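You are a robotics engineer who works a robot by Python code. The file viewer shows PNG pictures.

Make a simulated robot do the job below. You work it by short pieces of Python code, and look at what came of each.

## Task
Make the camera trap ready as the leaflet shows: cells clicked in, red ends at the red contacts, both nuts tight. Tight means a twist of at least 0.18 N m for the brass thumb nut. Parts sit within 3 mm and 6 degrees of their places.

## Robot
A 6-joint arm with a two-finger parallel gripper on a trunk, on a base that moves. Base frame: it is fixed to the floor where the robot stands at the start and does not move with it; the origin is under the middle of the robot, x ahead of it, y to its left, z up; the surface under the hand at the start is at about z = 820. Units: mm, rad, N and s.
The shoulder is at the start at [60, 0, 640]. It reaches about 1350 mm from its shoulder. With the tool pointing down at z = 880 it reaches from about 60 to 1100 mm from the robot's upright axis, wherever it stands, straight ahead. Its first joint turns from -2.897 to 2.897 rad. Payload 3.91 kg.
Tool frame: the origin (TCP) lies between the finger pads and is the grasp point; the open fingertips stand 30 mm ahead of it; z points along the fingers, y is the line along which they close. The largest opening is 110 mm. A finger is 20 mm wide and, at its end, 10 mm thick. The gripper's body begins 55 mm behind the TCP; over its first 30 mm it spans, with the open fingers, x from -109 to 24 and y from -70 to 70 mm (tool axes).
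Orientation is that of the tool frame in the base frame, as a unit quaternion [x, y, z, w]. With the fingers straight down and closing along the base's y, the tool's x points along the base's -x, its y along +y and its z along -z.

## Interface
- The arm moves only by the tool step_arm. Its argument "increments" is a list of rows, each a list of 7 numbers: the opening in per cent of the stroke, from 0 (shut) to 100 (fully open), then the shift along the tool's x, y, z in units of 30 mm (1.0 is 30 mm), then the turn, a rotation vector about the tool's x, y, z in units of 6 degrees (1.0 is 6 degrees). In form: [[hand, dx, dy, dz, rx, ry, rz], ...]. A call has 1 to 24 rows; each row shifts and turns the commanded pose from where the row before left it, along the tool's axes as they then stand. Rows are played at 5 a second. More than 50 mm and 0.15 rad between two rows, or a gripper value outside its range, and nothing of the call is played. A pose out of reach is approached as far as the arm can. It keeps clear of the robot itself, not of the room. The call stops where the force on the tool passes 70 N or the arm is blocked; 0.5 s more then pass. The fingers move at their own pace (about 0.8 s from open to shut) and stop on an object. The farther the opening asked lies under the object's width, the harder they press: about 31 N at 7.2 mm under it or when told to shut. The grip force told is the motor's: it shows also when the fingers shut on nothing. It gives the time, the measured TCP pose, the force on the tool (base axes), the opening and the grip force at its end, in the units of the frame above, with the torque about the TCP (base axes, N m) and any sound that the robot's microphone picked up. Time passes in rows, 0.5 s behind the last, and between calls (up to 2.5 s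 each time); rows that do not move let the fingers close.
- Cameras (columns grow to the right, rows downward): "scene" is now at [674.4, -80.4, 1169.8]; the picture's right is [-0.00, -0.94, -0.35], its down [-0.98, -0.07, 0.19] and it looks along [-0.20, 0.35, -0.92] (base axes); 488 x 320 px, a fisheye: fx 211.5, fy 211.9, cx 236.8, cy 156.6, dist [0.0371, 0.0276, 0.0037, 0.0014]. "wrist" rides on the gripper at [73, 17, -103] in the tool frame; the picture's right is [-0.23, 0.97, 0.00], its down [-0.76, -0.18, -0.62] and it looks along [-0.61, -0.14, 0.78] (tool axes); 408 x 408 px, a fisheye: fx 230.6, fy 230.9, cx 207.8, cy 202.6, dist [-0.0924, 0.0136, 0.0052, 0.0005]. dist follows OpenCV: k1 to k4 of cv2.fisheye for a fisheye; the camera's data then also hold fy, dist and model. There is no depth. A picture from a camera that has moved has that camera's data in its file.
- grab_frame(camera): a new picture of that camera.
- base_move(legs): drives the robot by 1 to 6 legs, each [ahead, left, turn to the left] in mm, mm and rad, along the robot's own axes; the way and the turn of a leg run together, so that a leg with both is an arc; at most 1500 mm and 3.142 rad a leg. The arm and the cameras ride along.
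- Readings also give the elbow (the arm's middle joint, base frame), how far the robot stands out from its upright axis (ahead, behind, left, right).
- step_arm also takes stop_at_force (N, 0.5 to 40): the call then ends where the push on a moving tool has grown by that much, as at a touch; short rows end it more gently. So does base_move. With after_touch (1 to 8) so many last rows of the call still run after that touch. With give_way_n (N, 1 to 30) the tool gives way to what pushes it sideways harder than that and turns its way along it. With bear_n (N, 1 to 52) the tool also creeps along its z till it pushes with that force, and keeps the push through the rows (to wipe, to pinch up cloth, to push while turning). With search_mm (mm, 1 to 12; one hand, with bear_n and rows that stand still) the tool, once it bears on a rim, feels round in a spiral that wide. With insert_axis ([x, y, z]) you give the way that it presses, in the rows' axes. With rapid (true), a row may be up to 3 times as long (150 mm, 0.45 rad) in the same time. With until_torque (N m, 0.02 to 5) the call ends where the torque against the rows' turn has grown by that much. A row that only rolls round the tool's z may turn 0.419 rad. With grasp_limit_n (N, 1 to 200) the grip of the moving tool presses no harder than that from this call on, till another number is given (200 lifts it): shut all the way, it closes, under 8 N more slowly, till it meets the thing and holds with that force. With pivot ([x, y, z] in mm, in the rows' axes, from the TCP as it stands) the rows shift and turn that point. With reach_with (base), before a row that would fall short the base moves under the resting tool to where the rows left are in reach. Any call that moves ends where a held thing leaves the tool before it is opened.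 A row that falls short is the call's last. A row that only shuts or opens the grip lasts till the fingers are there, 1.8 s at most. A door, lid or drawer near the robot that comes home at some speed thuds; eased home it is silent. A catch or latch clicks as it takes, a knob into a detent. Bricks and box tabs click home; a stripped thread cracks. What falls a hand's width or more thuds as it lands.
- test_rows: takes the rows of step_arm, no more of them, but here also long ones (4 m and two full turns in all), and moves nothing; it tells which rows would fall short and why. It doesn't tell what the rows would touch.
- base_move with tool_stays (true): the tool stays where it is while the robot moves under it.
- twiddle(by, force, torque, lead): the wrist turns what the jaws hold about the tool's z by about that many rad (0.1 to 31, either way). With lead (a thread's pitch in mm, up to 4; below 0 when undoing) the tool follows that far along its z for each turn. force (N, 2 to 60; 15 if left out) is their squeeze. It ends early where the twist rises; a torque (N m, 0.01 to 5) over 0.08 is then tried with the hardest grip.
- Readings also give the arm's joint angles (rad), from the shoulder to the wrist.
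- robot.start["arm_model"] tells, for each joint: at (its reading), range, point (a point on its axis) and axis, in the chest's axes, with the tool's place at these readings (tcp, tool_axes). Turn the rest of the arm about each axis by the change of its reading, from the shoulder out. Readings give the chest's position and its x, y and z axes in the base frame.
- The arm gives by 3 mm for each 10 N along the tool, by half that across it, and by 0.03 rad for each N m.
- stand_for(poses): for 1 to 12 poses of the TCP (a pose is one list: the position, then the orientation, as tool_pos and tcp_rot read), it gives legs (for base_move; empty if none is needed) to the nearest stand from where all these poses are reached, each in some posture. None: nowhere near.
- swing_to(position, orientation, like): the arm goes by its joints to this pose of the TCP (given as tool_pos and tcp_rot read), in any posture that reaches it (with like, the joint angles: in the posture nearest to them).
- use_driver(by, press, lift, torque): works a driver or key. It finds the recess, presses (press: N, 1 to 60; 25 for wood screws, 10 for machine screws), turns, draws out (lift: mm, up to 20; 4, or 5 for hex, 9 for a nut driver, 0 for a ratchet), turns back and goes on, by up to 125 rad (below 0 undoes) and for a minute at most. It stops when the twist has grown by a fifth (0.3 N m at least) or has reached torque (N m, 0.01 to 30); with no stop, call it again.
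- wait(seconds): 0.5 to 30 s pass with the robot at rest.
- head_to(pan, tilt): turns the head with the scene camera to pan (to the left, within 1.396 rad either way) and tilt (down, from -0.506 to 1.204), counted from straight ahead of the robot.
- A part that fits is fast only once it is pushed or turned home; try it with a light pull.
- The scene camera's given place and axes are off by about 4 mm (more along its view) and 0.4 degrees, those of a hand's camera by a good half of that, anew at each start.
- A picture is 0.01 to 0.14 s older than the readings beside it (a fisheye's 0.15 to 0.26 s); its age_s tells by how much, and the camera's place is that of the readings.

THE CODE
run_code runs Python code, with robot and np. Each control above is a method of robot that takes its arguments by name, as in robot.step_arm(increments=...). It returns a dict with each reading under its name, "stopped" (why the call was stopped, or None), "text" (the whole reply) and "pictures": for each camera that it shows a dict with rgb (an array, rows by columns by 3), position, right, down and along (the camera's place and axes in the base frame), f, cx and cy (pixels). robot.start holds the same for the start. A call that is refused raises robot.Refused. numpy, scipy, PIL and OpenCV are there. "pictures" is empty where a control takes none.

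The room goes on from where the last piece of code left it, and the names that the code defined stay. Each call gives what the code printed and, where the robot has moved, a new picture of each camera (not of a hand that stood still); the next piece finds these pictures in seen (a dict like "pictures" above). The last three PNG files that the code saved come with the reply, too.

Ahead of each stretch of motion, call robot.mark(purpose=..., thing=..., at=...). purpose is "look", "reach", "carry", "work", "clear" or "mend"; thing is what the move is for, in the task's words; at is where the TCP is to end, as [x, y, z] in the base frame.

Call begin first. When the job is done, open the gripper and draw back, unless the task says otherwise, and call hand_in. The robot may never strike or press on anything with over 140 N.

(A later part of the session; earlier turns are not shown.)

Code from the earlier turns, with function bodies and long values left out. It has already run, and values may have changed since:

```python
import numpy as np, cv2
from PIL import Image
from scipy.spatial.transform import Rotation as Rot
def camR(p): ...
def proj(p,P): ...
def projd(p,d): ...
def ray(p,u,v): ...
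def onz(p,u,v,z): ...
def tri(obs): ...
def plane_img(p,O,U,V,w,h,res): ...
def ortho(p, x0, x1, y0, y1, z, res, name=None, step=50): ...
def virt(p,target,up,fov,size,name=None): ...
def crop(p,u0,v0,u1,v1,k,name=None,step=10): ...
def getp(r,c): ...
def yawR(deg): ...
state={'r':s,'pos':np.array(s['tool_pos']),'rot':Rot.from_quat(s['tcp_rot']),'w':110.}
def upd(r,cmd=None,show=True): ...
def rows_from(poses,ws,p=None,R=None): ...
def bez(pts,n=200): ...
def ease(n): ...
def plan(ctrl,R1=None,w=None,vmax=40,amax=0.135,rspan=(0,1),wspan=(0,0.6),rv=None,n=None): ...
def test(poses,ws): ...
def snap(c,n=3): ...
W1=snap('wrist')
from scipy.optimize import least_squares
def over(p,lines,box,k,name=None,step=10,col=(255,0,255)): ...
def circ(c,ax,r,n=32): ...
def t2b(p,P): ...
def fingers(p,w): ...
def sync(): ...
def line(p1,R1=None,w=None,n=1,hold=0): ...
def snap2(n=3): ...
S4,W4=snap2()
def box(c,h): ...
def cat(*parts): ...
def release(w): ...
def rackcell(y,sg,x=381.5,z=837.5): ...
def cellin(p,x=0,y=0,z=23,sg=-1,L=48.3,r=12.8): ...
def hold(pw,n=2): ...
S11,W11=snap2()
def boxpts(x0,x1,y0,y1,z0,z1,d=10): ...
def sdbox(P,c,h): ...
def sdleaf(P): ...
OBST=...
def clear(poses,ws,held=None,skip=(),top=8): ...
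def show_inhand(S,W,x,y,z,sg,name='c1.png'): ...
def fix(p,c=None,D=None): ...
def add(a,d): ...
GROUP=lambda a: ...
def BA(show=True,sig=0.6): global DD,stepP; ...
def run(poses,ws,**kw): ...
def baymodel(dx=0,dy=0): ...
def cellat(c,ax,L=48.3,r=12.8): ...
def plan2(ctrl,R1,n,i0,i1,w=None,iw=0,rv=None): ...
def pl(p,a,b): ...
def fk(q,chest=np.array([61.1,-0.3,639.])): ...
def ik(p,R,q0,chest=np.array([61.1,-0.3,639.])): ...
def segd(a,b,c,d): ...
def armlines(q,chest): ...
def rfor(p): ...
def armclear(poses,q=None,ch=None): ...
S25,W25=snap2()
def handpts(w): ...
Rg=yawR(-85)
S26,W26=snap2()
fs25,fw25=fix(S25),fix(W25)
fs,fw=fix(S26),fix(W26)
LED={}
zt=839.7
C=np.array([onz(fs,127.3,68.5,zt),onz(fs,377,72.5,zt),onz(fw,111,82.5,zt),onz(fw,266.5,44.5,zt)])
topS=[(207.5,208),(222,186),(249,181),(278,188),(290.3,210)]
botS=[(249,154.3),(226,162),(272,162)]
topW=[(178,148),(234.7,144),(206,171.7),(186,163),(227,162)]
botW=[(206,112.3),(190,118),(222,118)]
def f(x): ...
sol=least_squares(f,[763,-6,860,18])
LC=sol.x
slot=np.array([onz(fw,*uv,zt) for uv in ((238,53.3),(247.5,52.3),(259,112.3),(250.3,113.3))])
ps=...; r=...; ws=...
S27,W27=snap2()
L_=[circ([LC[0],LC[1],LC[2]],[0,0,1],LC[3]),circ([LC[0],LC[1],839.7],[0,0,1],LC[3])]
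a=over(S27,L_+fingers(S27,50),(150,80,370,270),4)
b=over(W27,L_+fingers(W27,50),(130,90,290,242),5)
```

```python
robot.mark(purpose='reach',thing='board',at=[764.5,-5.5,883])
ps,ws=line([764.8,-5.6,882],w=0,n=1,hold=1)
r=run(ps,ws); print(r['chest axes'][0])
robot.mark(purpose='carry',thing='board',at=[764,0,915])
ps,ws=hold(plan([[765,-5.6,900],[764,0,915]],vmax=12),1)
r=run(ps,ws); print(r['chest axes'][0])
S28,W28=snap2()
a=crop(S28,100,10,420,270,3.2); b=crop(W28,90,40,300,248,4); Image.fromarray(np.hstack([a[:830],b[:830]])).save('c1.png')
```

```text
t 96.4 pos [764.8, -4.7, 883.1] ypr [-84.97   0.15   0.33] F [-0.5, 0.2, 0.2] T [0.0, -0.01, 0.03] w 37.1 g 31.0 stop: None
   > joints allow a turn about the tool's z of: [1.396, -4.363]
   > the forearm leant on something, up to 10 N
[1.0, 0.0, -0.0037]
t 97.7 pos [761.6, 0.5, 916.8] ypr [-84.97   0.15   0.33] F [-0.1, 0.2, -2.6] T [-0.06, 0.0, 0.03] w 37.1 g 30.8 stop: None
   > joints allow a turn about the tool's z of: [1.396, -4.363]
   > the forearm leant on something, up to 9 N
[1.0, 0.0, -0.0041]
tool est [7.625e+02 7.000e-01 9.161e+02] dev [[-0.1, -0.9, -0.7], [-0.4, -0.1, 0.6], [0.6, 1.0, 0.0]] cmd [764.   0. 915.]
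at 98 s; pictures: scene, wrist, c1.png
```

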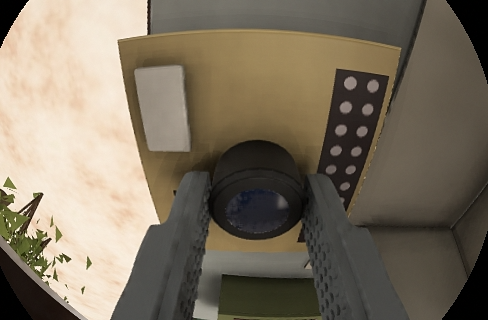

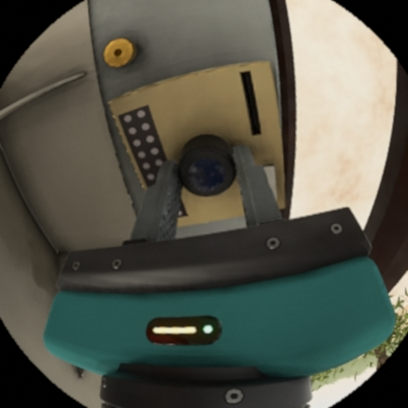

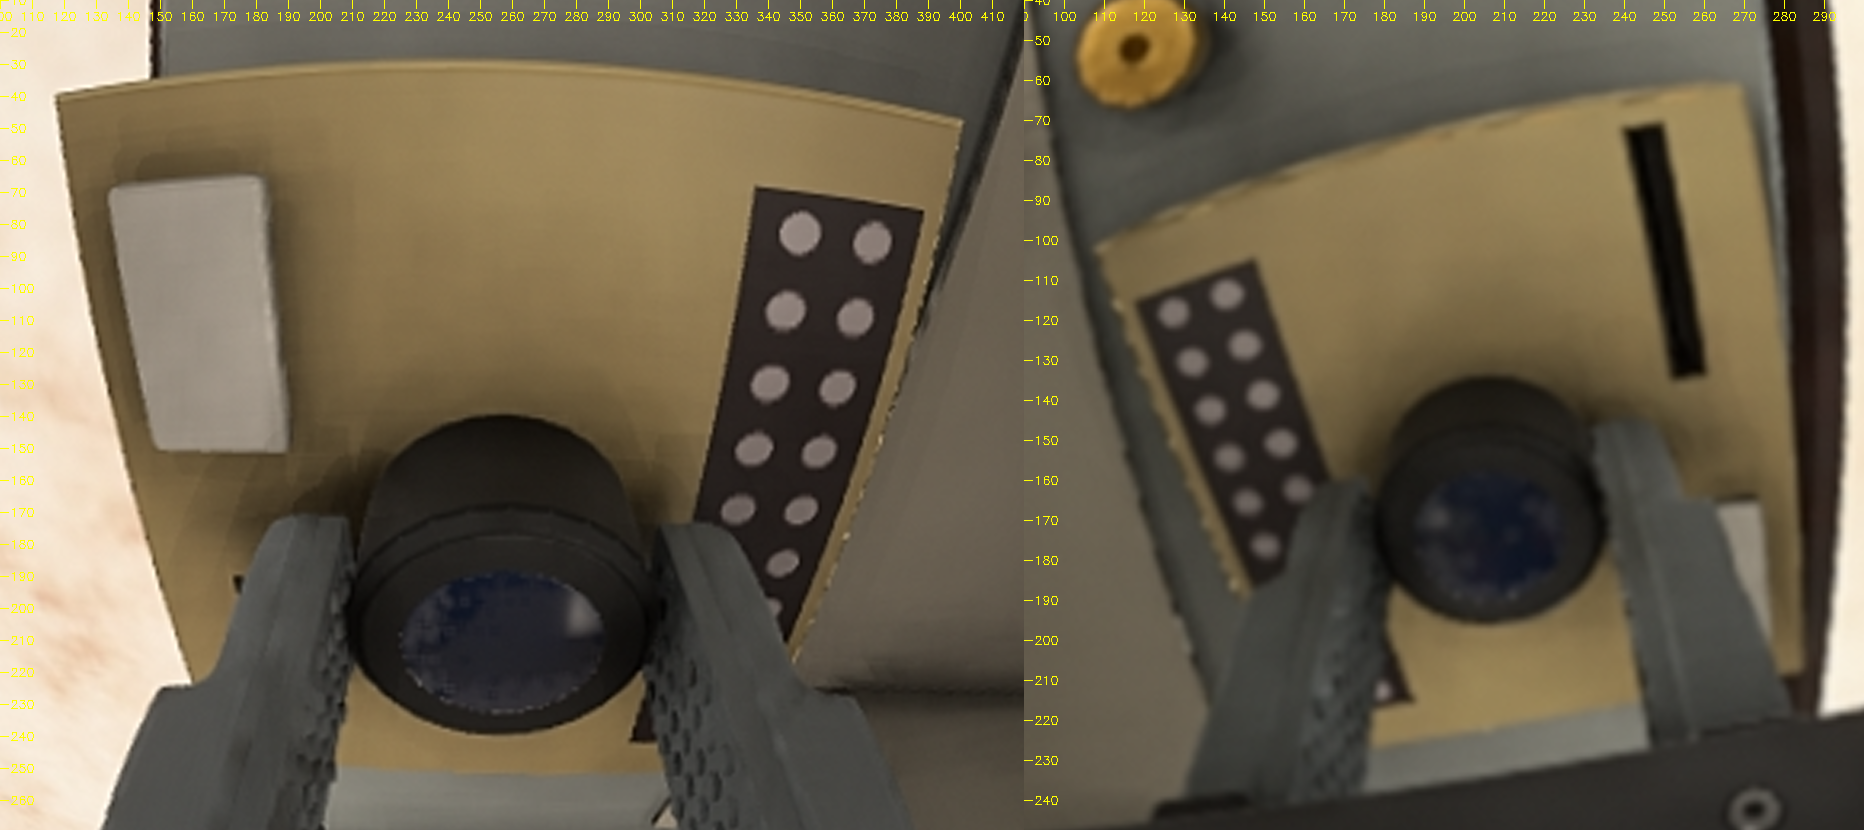

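```python
del OBST['lens']
boardpts=boxpts(-61.5,61.5,-55.5,55.5,42,63,10)
T=np.array([451.,298.8,952]); rv=np.array([0,0,np.radians(175)])
ps,ws=hold(plan2([[775,20,1010],[830,330,1030],[620,340,1030],T+[0,0,90],T],yawR(90),28,0,22,rv=rv),2)
print(np.array([p for p,_ in ps]).round(0).tolist(),np.linalg.norm(np.array(rows_from(ps,ws))[:,4:],axis=1).max())
clear(ps,[37]*len(ps),boardpts,top=12); armclear(ps); test(ps,ws)
```

```text
[[765.0, 2.0, 921.0], [766.0, 5.0, 929.0], [768.0, 13.0, 938.0], [770.0, 24.0, 949.0], [772.0, 40.0, 960.0], [773.0, 60.0, 970.0], [773.0, 83.0, 980.0], [771.0, 109.0, 989.0], [767.0, 135.0, 996.0], [761.0, 160.0, 1003.0], [751.0, 185.0, 1009.0], [739.0, 209.0, 1013.0], [723.0, 231.0, 1017.0], [705.0, 251.0, 1020.0], [684.0, 268.0, 1023.0], [660.0, 282.0, 1024.0], [635.0, 292.0, 1024.0], [609.0, 300.0, 1024.0], [583.0, 305.0, 1022.0], [556.0, 308.0, 1019.0], [529.0, 308.0, 1015.0], [504.0, 307.0, 1008.0], [484.0, 305.0, 1000.0], [468.0, 302.0, 989.0], [458.0, 300.0, 978.0], [453.0, 299.0, 966.0], [451.0, 299.0, 958.0], [451.0, 299.0, 952.0], [451.0, 299.0, 952.0], [451.0, 299.0, 952.0]] 1.3257575757575797
clearance: held/leaf 5@14, held/rail 7@6, wcam/leaf 8@11, held/stud2 16@25, held/stud1 17@27, held/wall- 18@27, held/wall+ 18@27, head/rail 27@3, body/rail 27@0, held/table 34@0, body/leaf 41@0, held/cover 52@10
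arm axis to leaflet [74, 80, 88, 96, 104, 112, 119, 126, 131, 125, 116, 108, 103, 101, 103, 107, 115, 125, 138, 152, 165, 177, 186, 191, 192, 190, 188, 186, 186, 186] upper arm x max 113 joint margin 0.51 q [-0.65 -0.16  0.    1.96  0.    1.35 -0.92]
every row is in reach
at 98 s; pictures: scene, wrist
```

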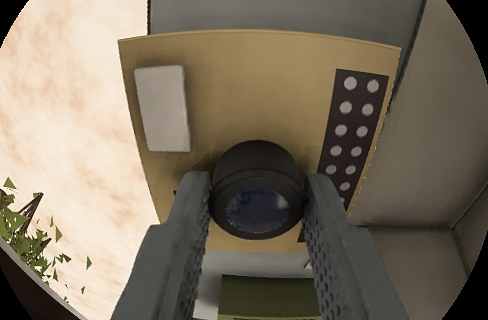

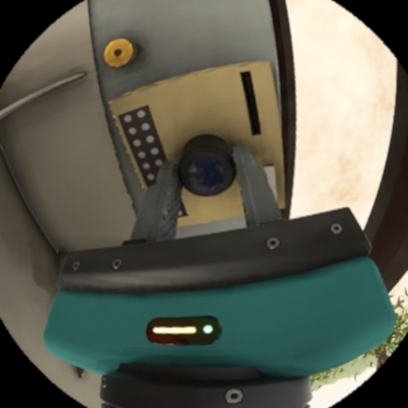

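```python
def smoothpath(pts,rad=60,n=600):
    pts=[np.array(p,float) for p in pts]; out=[pts[0]]
    for a,b,c in zip(pts[:-2],pts[1:-1],pts[2:]):
        r1=min(rad,np.linalg.norm(b-a)/2); r2=min(rad,np.linalg.norm(c-b)/2)
        out+=list(bez([b+(a-b)/np.linalg.norm(a-b)*r1,b,b+(c-b)/np.linalg.norm(c-b)*r2],20))
    out.append(pts[-1]); return np.array(out)
def along(C,n,u=None):
    sl=np.r_[0,np.cumsum(np.linalg.norm(np.diff(C,axis=0),axis=1))]; u=ease(n) if u is None else u
    return np.stack([np.interp(u*sl[-1],sl,C[:,i]) for i in range(3)],1)
def turnseq(n,i0,i1,R1=None,rv=None,Ra=None):
    Ra=state['rot'] if Ra is None else Ra
    if rv is None: rv=(R1*Ra.inv()).as_rotvec()
    return [Rot.from_rotvec(rv*x)*Ra for x in np.clip((np.arange(1,n+1)-i0)/(i1-i0),0,1)]
M=np.array([745,305,1030.])
P1=along(smoothpath([state['pos'],[758,15,975],[756,200,1025],M],80),12); R1s=turnseq(12,9,12,yawR(-65))
P2=along(smoothpath([M,[690,335,1035],[451,305,1025],T],70),22); R2s=turnseq(22,0,19,Ra=yawR(-65),rv=np.array([0,0,np.radians(155)]))
A_=(list(zip(P1,R1s)),[0]*12); B_=hold((list(zip(P2,R2s)),[0]*22),2)
ps,ws=cat(A_,B_)
print(np.array([p for p,_ in ps]).round(0).tolist(),np.linalg.norm(np.array(rows_from(ps,ws))[:,4:],axis=1).max(),np.linalg.norm(np.array(rows_from(ps,ws))[:,1:4],axis=1).max())
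clear(ps,[37]*len(ps),boardpts,top=12); armclear(ps)
```

```text
[[763.0, 3.0, 926.0], [761.0, 8.0, 946.0], [759.0, 28.0, 970.0], [758.0, 61.0, 986.0], [757.0, 97.0, 997.0], [757.0, 133.0, 1007.0], [756.0, 169.0, 1015.0], [754.0, 205.0, 1022.0], [752.0, 242.0, 1027.0], [748.0, 273.0, 1028.0], [746.0, 294.0, 1029.0], [745.0, 305.0, 1030.0], [741.0, 307.0, 1030.0], [734.0, 311.0, 1031.0], [724.0, 316.0, 1032.0], [712.0, 323.0, 1033.0], [695.0, 327.0, 1034.0], [675.0, 329.0, 1034.0], [654.0, 329.0, 1033.0], [634.0, 328.0, 1033.0], [613.0, 325.0, 1032.0], [593.0, 323.0, 1031.0], [572.0, 320.0, 1030.0], [552.0, 318.0, 1029.0], [531.0, 315.0, 1028.0], [511.0, 313.0, 1027.0], [491.0, 310.0, 1024.0], [471.0, 307.0, 1018.0], [456.0, 304.0, 1006.0], [451.0, 302.0, 990.0], [451.0, 301.0, 975.0], [451.0, 300.0, 964.0], [451.0, 299.0, 957.0], [451.0, 299.0, 952.0], [451.0, 299.0, 952.0], [451.0, 299.0, 952.0]] 1.3596491228070213 1.236150045108327
clearance: held/stud2 16@31, held/stud1 17@33, held/wall- 18@33, held/wall+ 18@33, body/rail 29@0, held/leaf 31@0, held/table 35@0, held/rail 40@12, body/leaf 42@0, head/rail 58@0, fing/rail 58@0, held/cover 62@6
arm axis to leaflet [78, 93, 111, 123, 124, 124, 123, 124, 134, 148, 161, 168, 167, 166, 165, 164, 161, 157, 154, 151, 151, 153, 158, 165, 174, 184, 194, 203, 207, 203, 196, 191, 188, 186, 186, 186] upper arm x max 119 joint margin 0.46 q [-0.65 -0.16  0.    1.96  0.    1.35 -0.92]
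at 98 s; pictures: none, as the robot has not moved
```

```python
robot.mark(purpose='carry',thing='board',at=[449.3,298.8,952])
r=run(*A_); assert not r['stopped'] and r['gripper_width']>35
r=run(*B_)
S29,W29=snap2()
WALL=[[[390.3,250.5,871],[390.3,234.3,871],[508.5,234.3,871],[508.5,250.5,871]],[[390.3,346.3,871],[390.3,363.2,871],[508.5,363.2,871],[508.5,346.3,871]]]
over(S29,WALL,(60,0,460,290),4,'c1.png'); over(W29,WALL,(70,20,330,250),5.5,'c2.png')
```

```text
t 101.5 pos [742.2, 304.4, 1032.4] ypr [-64.84  -0.19   0.12] F [-0.3, 0.1, -2.1] T [-0.01, 0.0, 0.02] w 37.1 g 30.8 stop: None
   > joints allow a turn about the tool's z of: [1.396, -4.538]
t 106.4 pos [448.9, 297.1, 951.8] ypr [90.16 -0.16 -0.  ] F [0.4, -0.1, -2.5] T [0.01, 0.02, 0.0] w 37.1 g 31.2 stop: None
   > mean force: [0.01, -0.11, -2.69]
   > joints allow a turn about the tool's z of: [3.84, -2.094]
tool est [448.1 297.8 951.9] dev [[0.7, -0.8, 0.1], [-0.5, 0.1, 0.1], [-0.2, 0.7, -0.2]] cmd [451.  298.8 952. ]
at 106 s; pictures: scene, wrist, c1.png, c2.png
```

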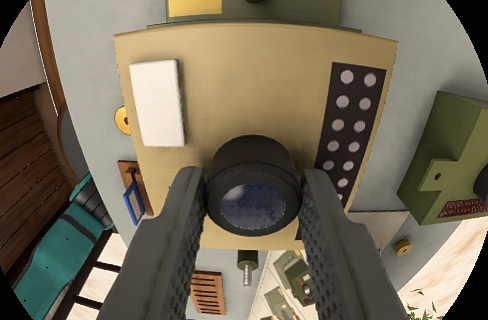

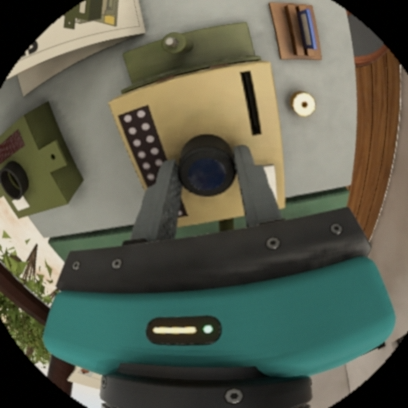

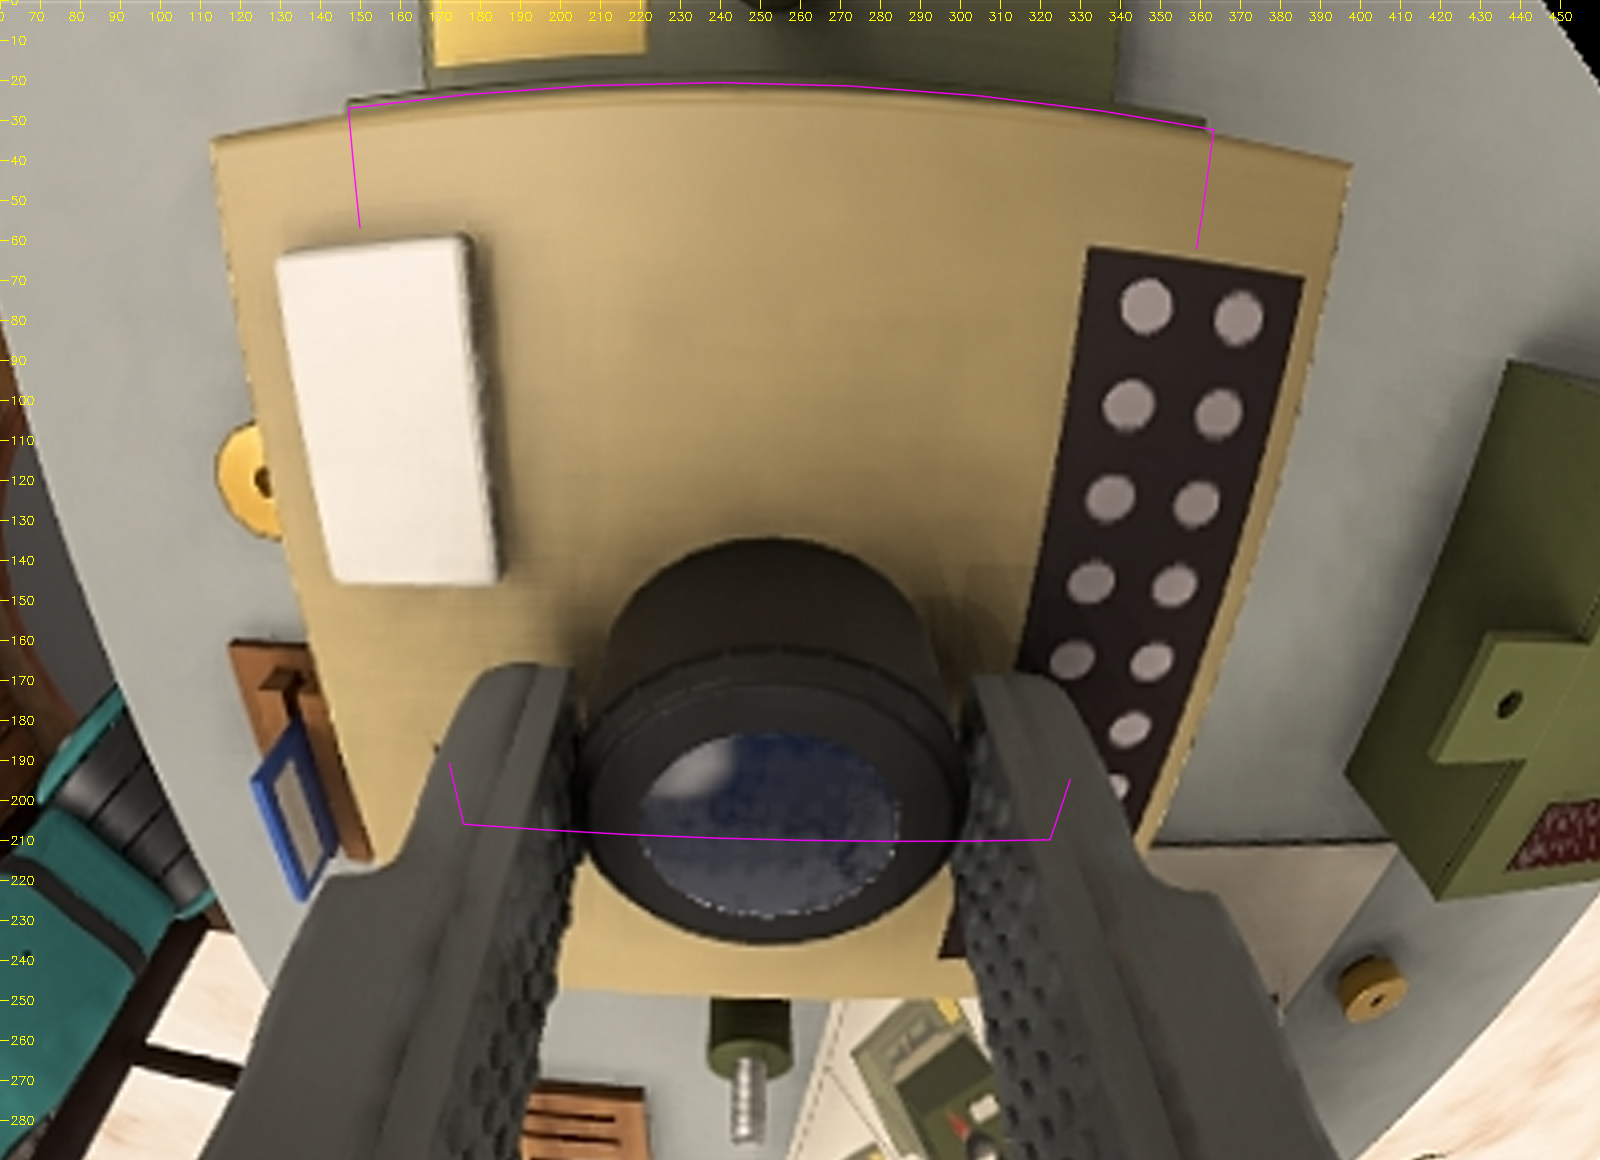

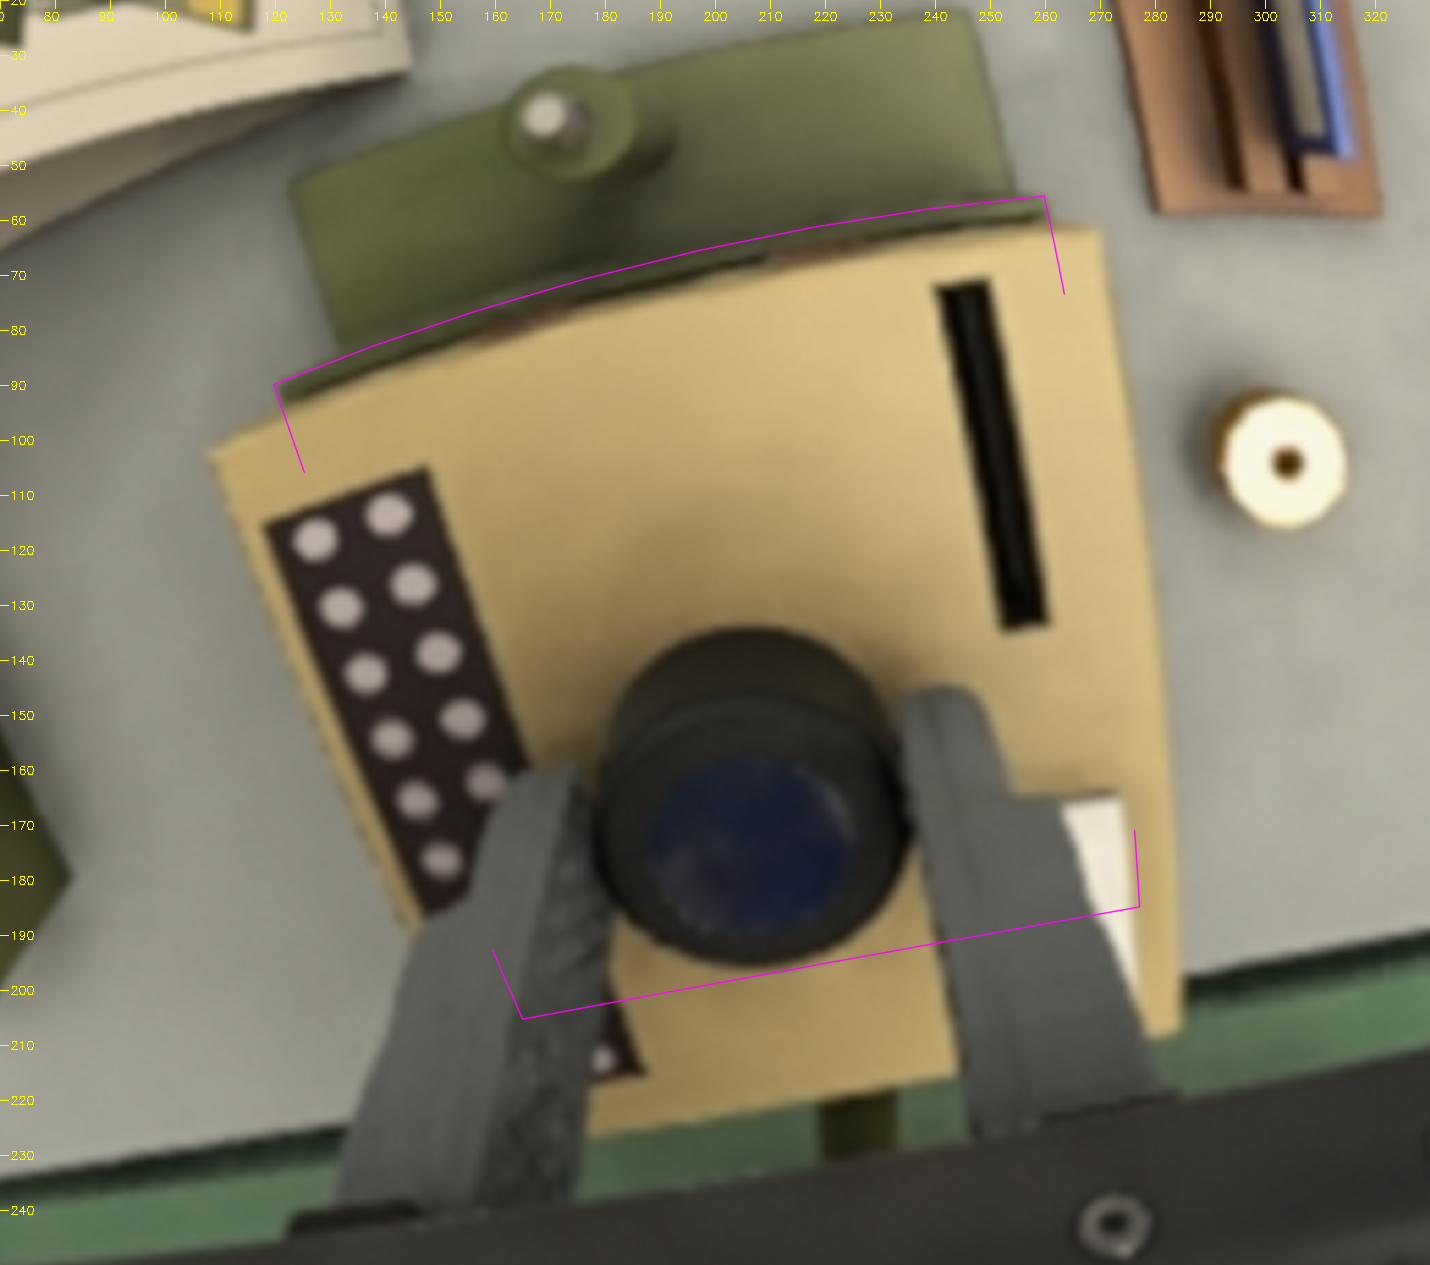

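```python
fs,fw=fix(S29),fix(W29)
X,e=tri([(fs,346.7,76.3),(fw,179,212.7)]); print('led',X.round(1),e); zt=X[2]-0.7
X2,e=tri([(fs,113,35.3),(fw,284.7,207)]); print('corner',X2.round(1),e)
C=np.array([onz(fs,113,35.3,zt),onz(fs,398,41.3,zt),onz(fw,107.8,102.7,zt),onz(fw,270,61.5,zt)]); print(C.round(1),C.mean(0).round(1))
Wc=np.array([onz(fs,146.8,25,871),onz(fs,361.3,29.7,871),onz(fw,120,90.3,871),onz(fw,259.7,55.7,871)]); print(Wc.round(1),Wc.mean(0).round(1))
def yawof(C): return np.degrees([np.arctan2(*(C[1]-C[0])[[1,0]]),np.arctan2(*(C[2]-C[3])[[1,0]]),np.arctan2(*(C[0]-C[3])[[1,0]])-np.pi/2,np.arctan2(*(C[1]-C[2])[[1,0]])-np.pi/2]).round(2)
print(yawof(C),yawof(Wc))
print('pillar tops',tri([(fix(S4),358,181.5),(fix(S11),132,24)]),tri([(fix(S4),358,181.5),(fix(W4),115.5,136.5)]))
```

```text
led [482.1 342.8 912.1] [array([-0., -0.]), array([-0.,  0.])]
corner [392.9 358.9 909.8] [array([-1. , -0.2]), array([-0.4, -0.2])]
[[394.4 358.6 911.4]
 [502.3 359.  911.4]
 [503.  237.7 911.4]
 [393.1 236.9 911.4]] [448.2 298.1 911.4]
[[390.3 364.3 871. ]
 [507.  364.4 871. ]
 [508.4 234.8 871. ]
 [390.4 234.4 871. ]] [449.  299.5 871. ]
[ 0.21  0.39 -0.62  0.34] [0.05 0.21 0.04 0.59]
pillar tops (array([397.03935127, 356.20670343, 860.81573495]), [array([ 0., -0.]), array([ 0., -0.])]) (array([397.74409906, 355.0534021 , 862.44710005]), [array([0.6, 0.1]), array([ 0.4, -0.3])])
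at 106 s; pictures: none, as the robot has not moved
```

```python
robot.mark(purpose='carry',thing='board',at=[449.2,299,922])
p=state['pos']+[1.1,1.0,0]
ps=[(p+[0,0,-dz],yawR(90.0)) for dz in (2,6,10,14,17,20,23,26,29,32,35)]
r=run(ps,[0]*len(ps),stop_at_force=7)
S30,W30=snap2()
over(S30,WALL,(60,0,460,290),4,'c1.png'); over(W30,WALL,(70,20,330,250),5.5,'c2.png')
```

```text
t 109.1 pos [450.5, 298.8, 926.0] ypr [90.16 -0.16  0.16] F [-0.5, -0.2, -0.5] T [0.06, 0.08, 0.04] w 37.1 g 30.9 stop: stopped in row 11: the force on the tool changed by as much as was asked; the commanded pose now lies on the row's line, as far along as the tool got
   > joints allow a turn about the tool's z of: [3.84, -2.094]
   > stopped in row 11: the force on the tool changed by as much as was asked; the commanded pose now lies on the row's line, as far along as the tool got
tool est [449.9 299.  925.7] dev [[0.2, -0.6, -0.3], [-0.2, -0.1, 0.7], [0.0, 0.7, -0.4]] cmd [452.1 299.8 926. ]
at 109 s; pictures: scene, wrist, c1.png, c2.png
```

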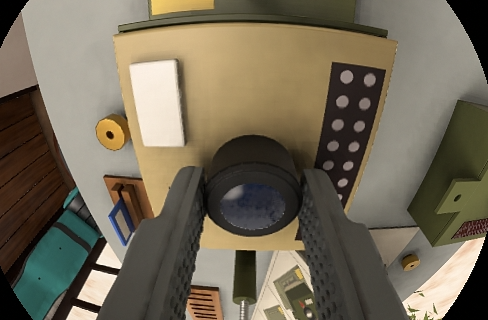

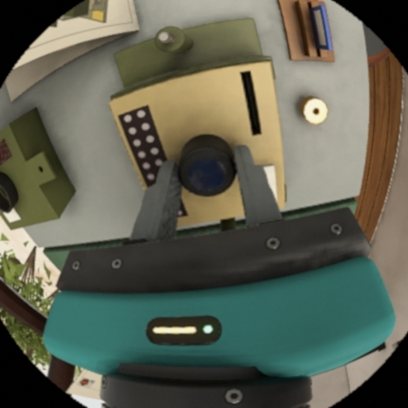

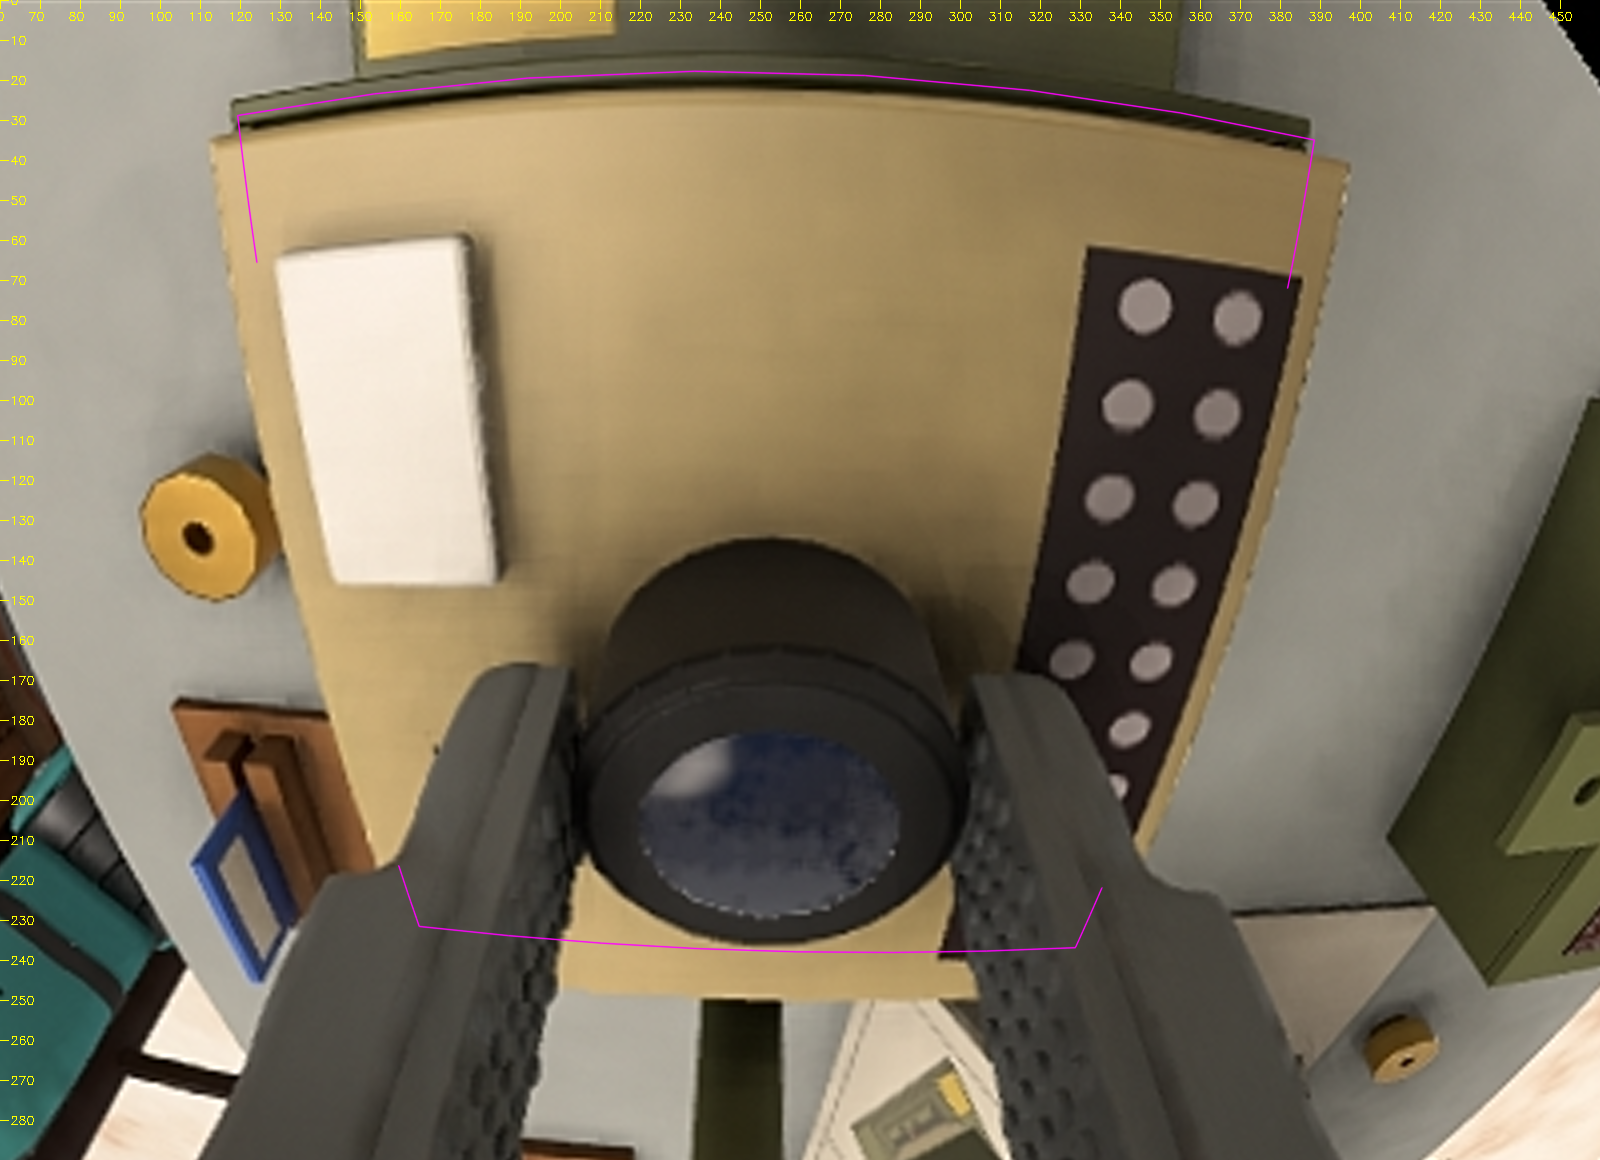

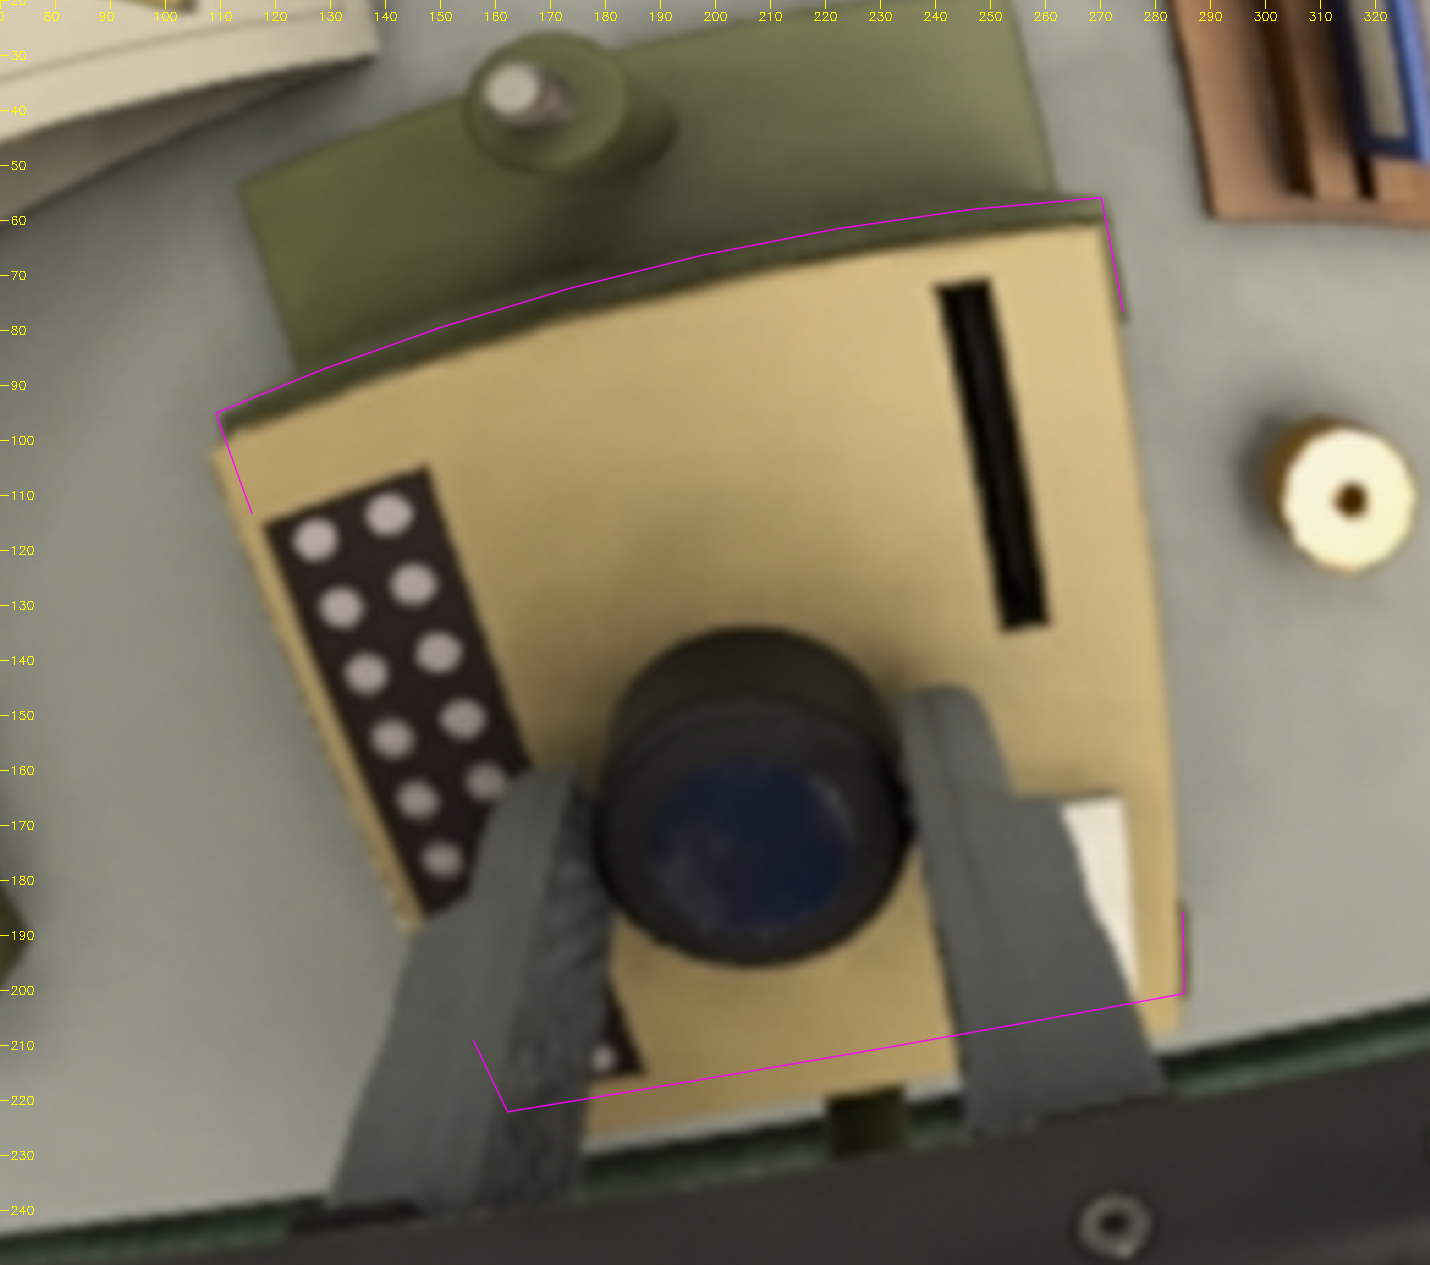

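```python
robot.mark(purpose='work',thing='board',at=[449.5,299,924])
p=state['pos'].copy()
ps=[(p+[0,0,-dz],yawR(90.0)) for dz in (2,4,5.5,5.5,5.5)]
r=run(ps,[0]*len(ps))
S31,W31=snap2()
over(S31,WALL,(60,0,460,290),4,'c1.png')
```

```text
t 110.2 pos [448.7, 299.0, 926.3] ypr [ 9.016e+01 -8.000e-02  8.000e-02] F [0.5, -1.1, 9.7] T [0.05, -0.13, 0.15] w 37.1 g 31.3 stop: None
   > mean force: [0.39, -1.87, 9.97]
   > joints allow a turn about the tool's z of: [3.84, -2.094]
tool est [449.1 298.5 925.5] dev [[-0.5, 0.4, -0.8], [-0.7, -0.1, 0.5], [1.2, -0.3, 0.4]] cmd [452.1 299.8 920.5]
at 110 s; pictures: scene, wrist, c1.png
```

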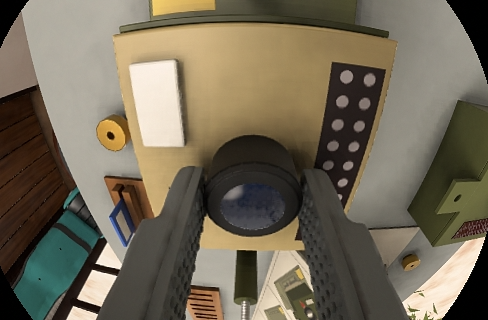

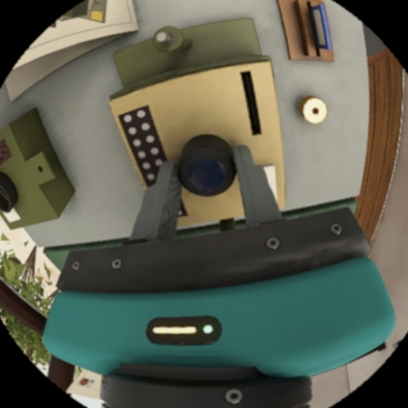

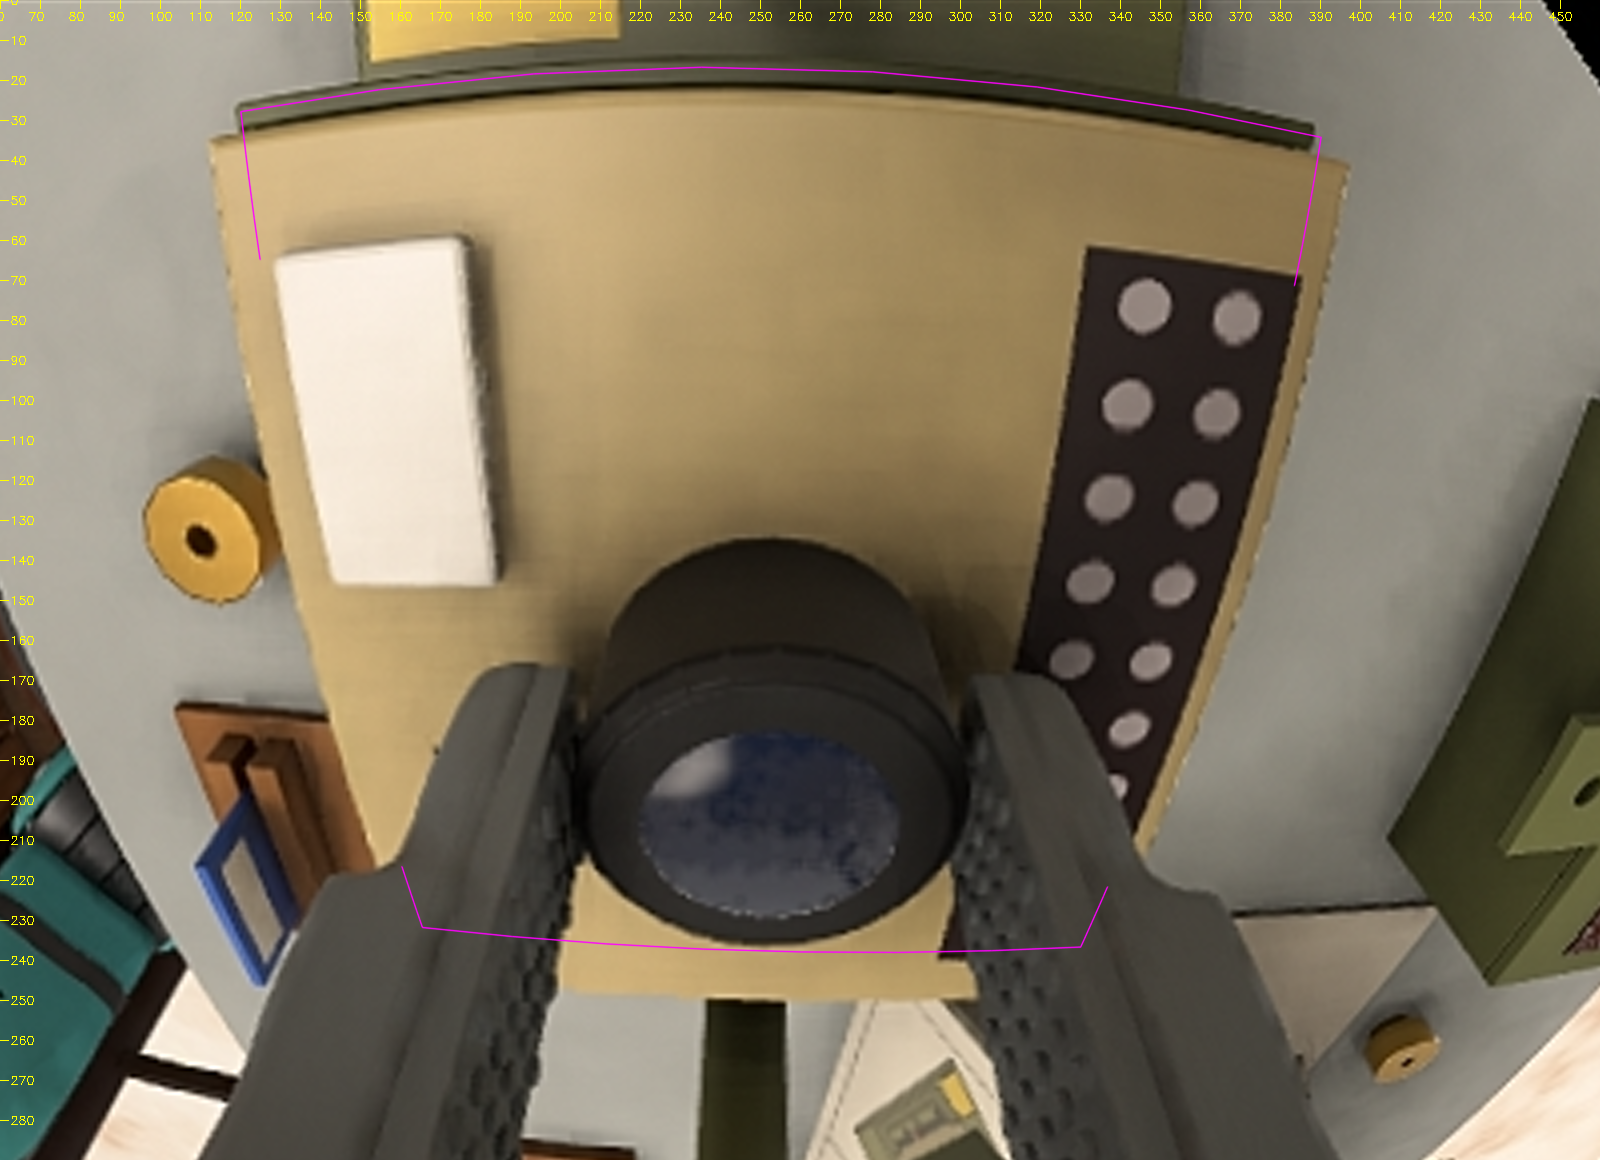

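```python
OBST['board']=lambda P:np.minimum(sdbox(P,[449.3,298.9,874],[55.2,61.1,11.2]),np.maximum(np.hypot(P[:,0]-449.3,P[:,1]-298.9)-18.3,P[:,2]-907.5))
robot.mark(purpose='clear',thing='board',at=[449,299,960])
ps,ws=line(state['pos']+[0,0,5],w=0,n=1); ps=ps*2; r=run(ps,[0,50])
T=np.array([334.5,208.5,903.])
robot.mark(purpose='reach',thing='memory card',at=[332.6,208,878])
p=state['pos']
ps,ws=hold(plan([p+[0,0,70],[400,265,985],T+[0,0,70],T],yawR(89),w=20,wspan=(0.3,1),vmax=30),2)
print(len(ps)); clear(ps,ws)
r=run(ps,ws)
S32,W32=snap2()
def cardm(c,yaw=0,h=36): 
    R=Rot.from_euler('z',yaw,degrees=True); c=np.array(c,float)
    return [R.apply([[2,22,0],[2,-22,0],[-2,-22,0],[-2,22,0],[2,22,0]])+c,R.apply([[2,22,0],[2,22,-h],[-2,22,-h],[-2,22,0]])+c,R.apply([[2,-22,0],[2,-22,-h],[-2,-22,-h],[-2,-22,0]])+c]
L_=cardm([332.6,207.9,859],-1)
a=over(S32,L_+fingers(S32,20),(180,70,330,250),5.5); b=over(W32,L_+fingers(W32,20),(150,80,270,203.8),8); Image.fromarray(np.hstack([a[:990],b[:990]])).save('c1.png')
crop(W1,325,55,375,85,20,'c2.png')
```

```text
t 111.0 pos [451.6, 301.0, 926.8] ypr [90.16 -0.16  0.16] F [0.3, 0.1, -0.3] T [0.0, 0.0, -0.01] w 50.2 g 0.1 stop: None
   > joints allow a turn about the tool's z of: [3.84, -2.094]
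12
clearance: fing/board 4@0, fing/card 15@9, fing/wall- 38@9, head/stud2 40@0, fing/stud1 50@4, fing/table 53@9, body/stud1 54@9, head/board 56@0
t 114.2 pos [331.7, 208.2, 902.4] ypr [ 8.919e+01 -2.400e-01  8.000e-02] F [0.5, 0.1, -0.1] T [0.0, 0.01, -0.01] w 20.2 g 0.1 stop: None
   > mean force: [0.16, 0.07, -0.17]
   > joints allow a turn about the tool's z of: [3.84, -2.094]
tool est [331.6 207.  902.1] dev [[-1.2, -0.0, -0.3], [-0.0, -0.6, 0.5], [1.3, 0.6, -0.2]] cmd [334.5 208.5 903. ]
at 114 s; pictures: scene, wrist, c1.png, c2.png
```

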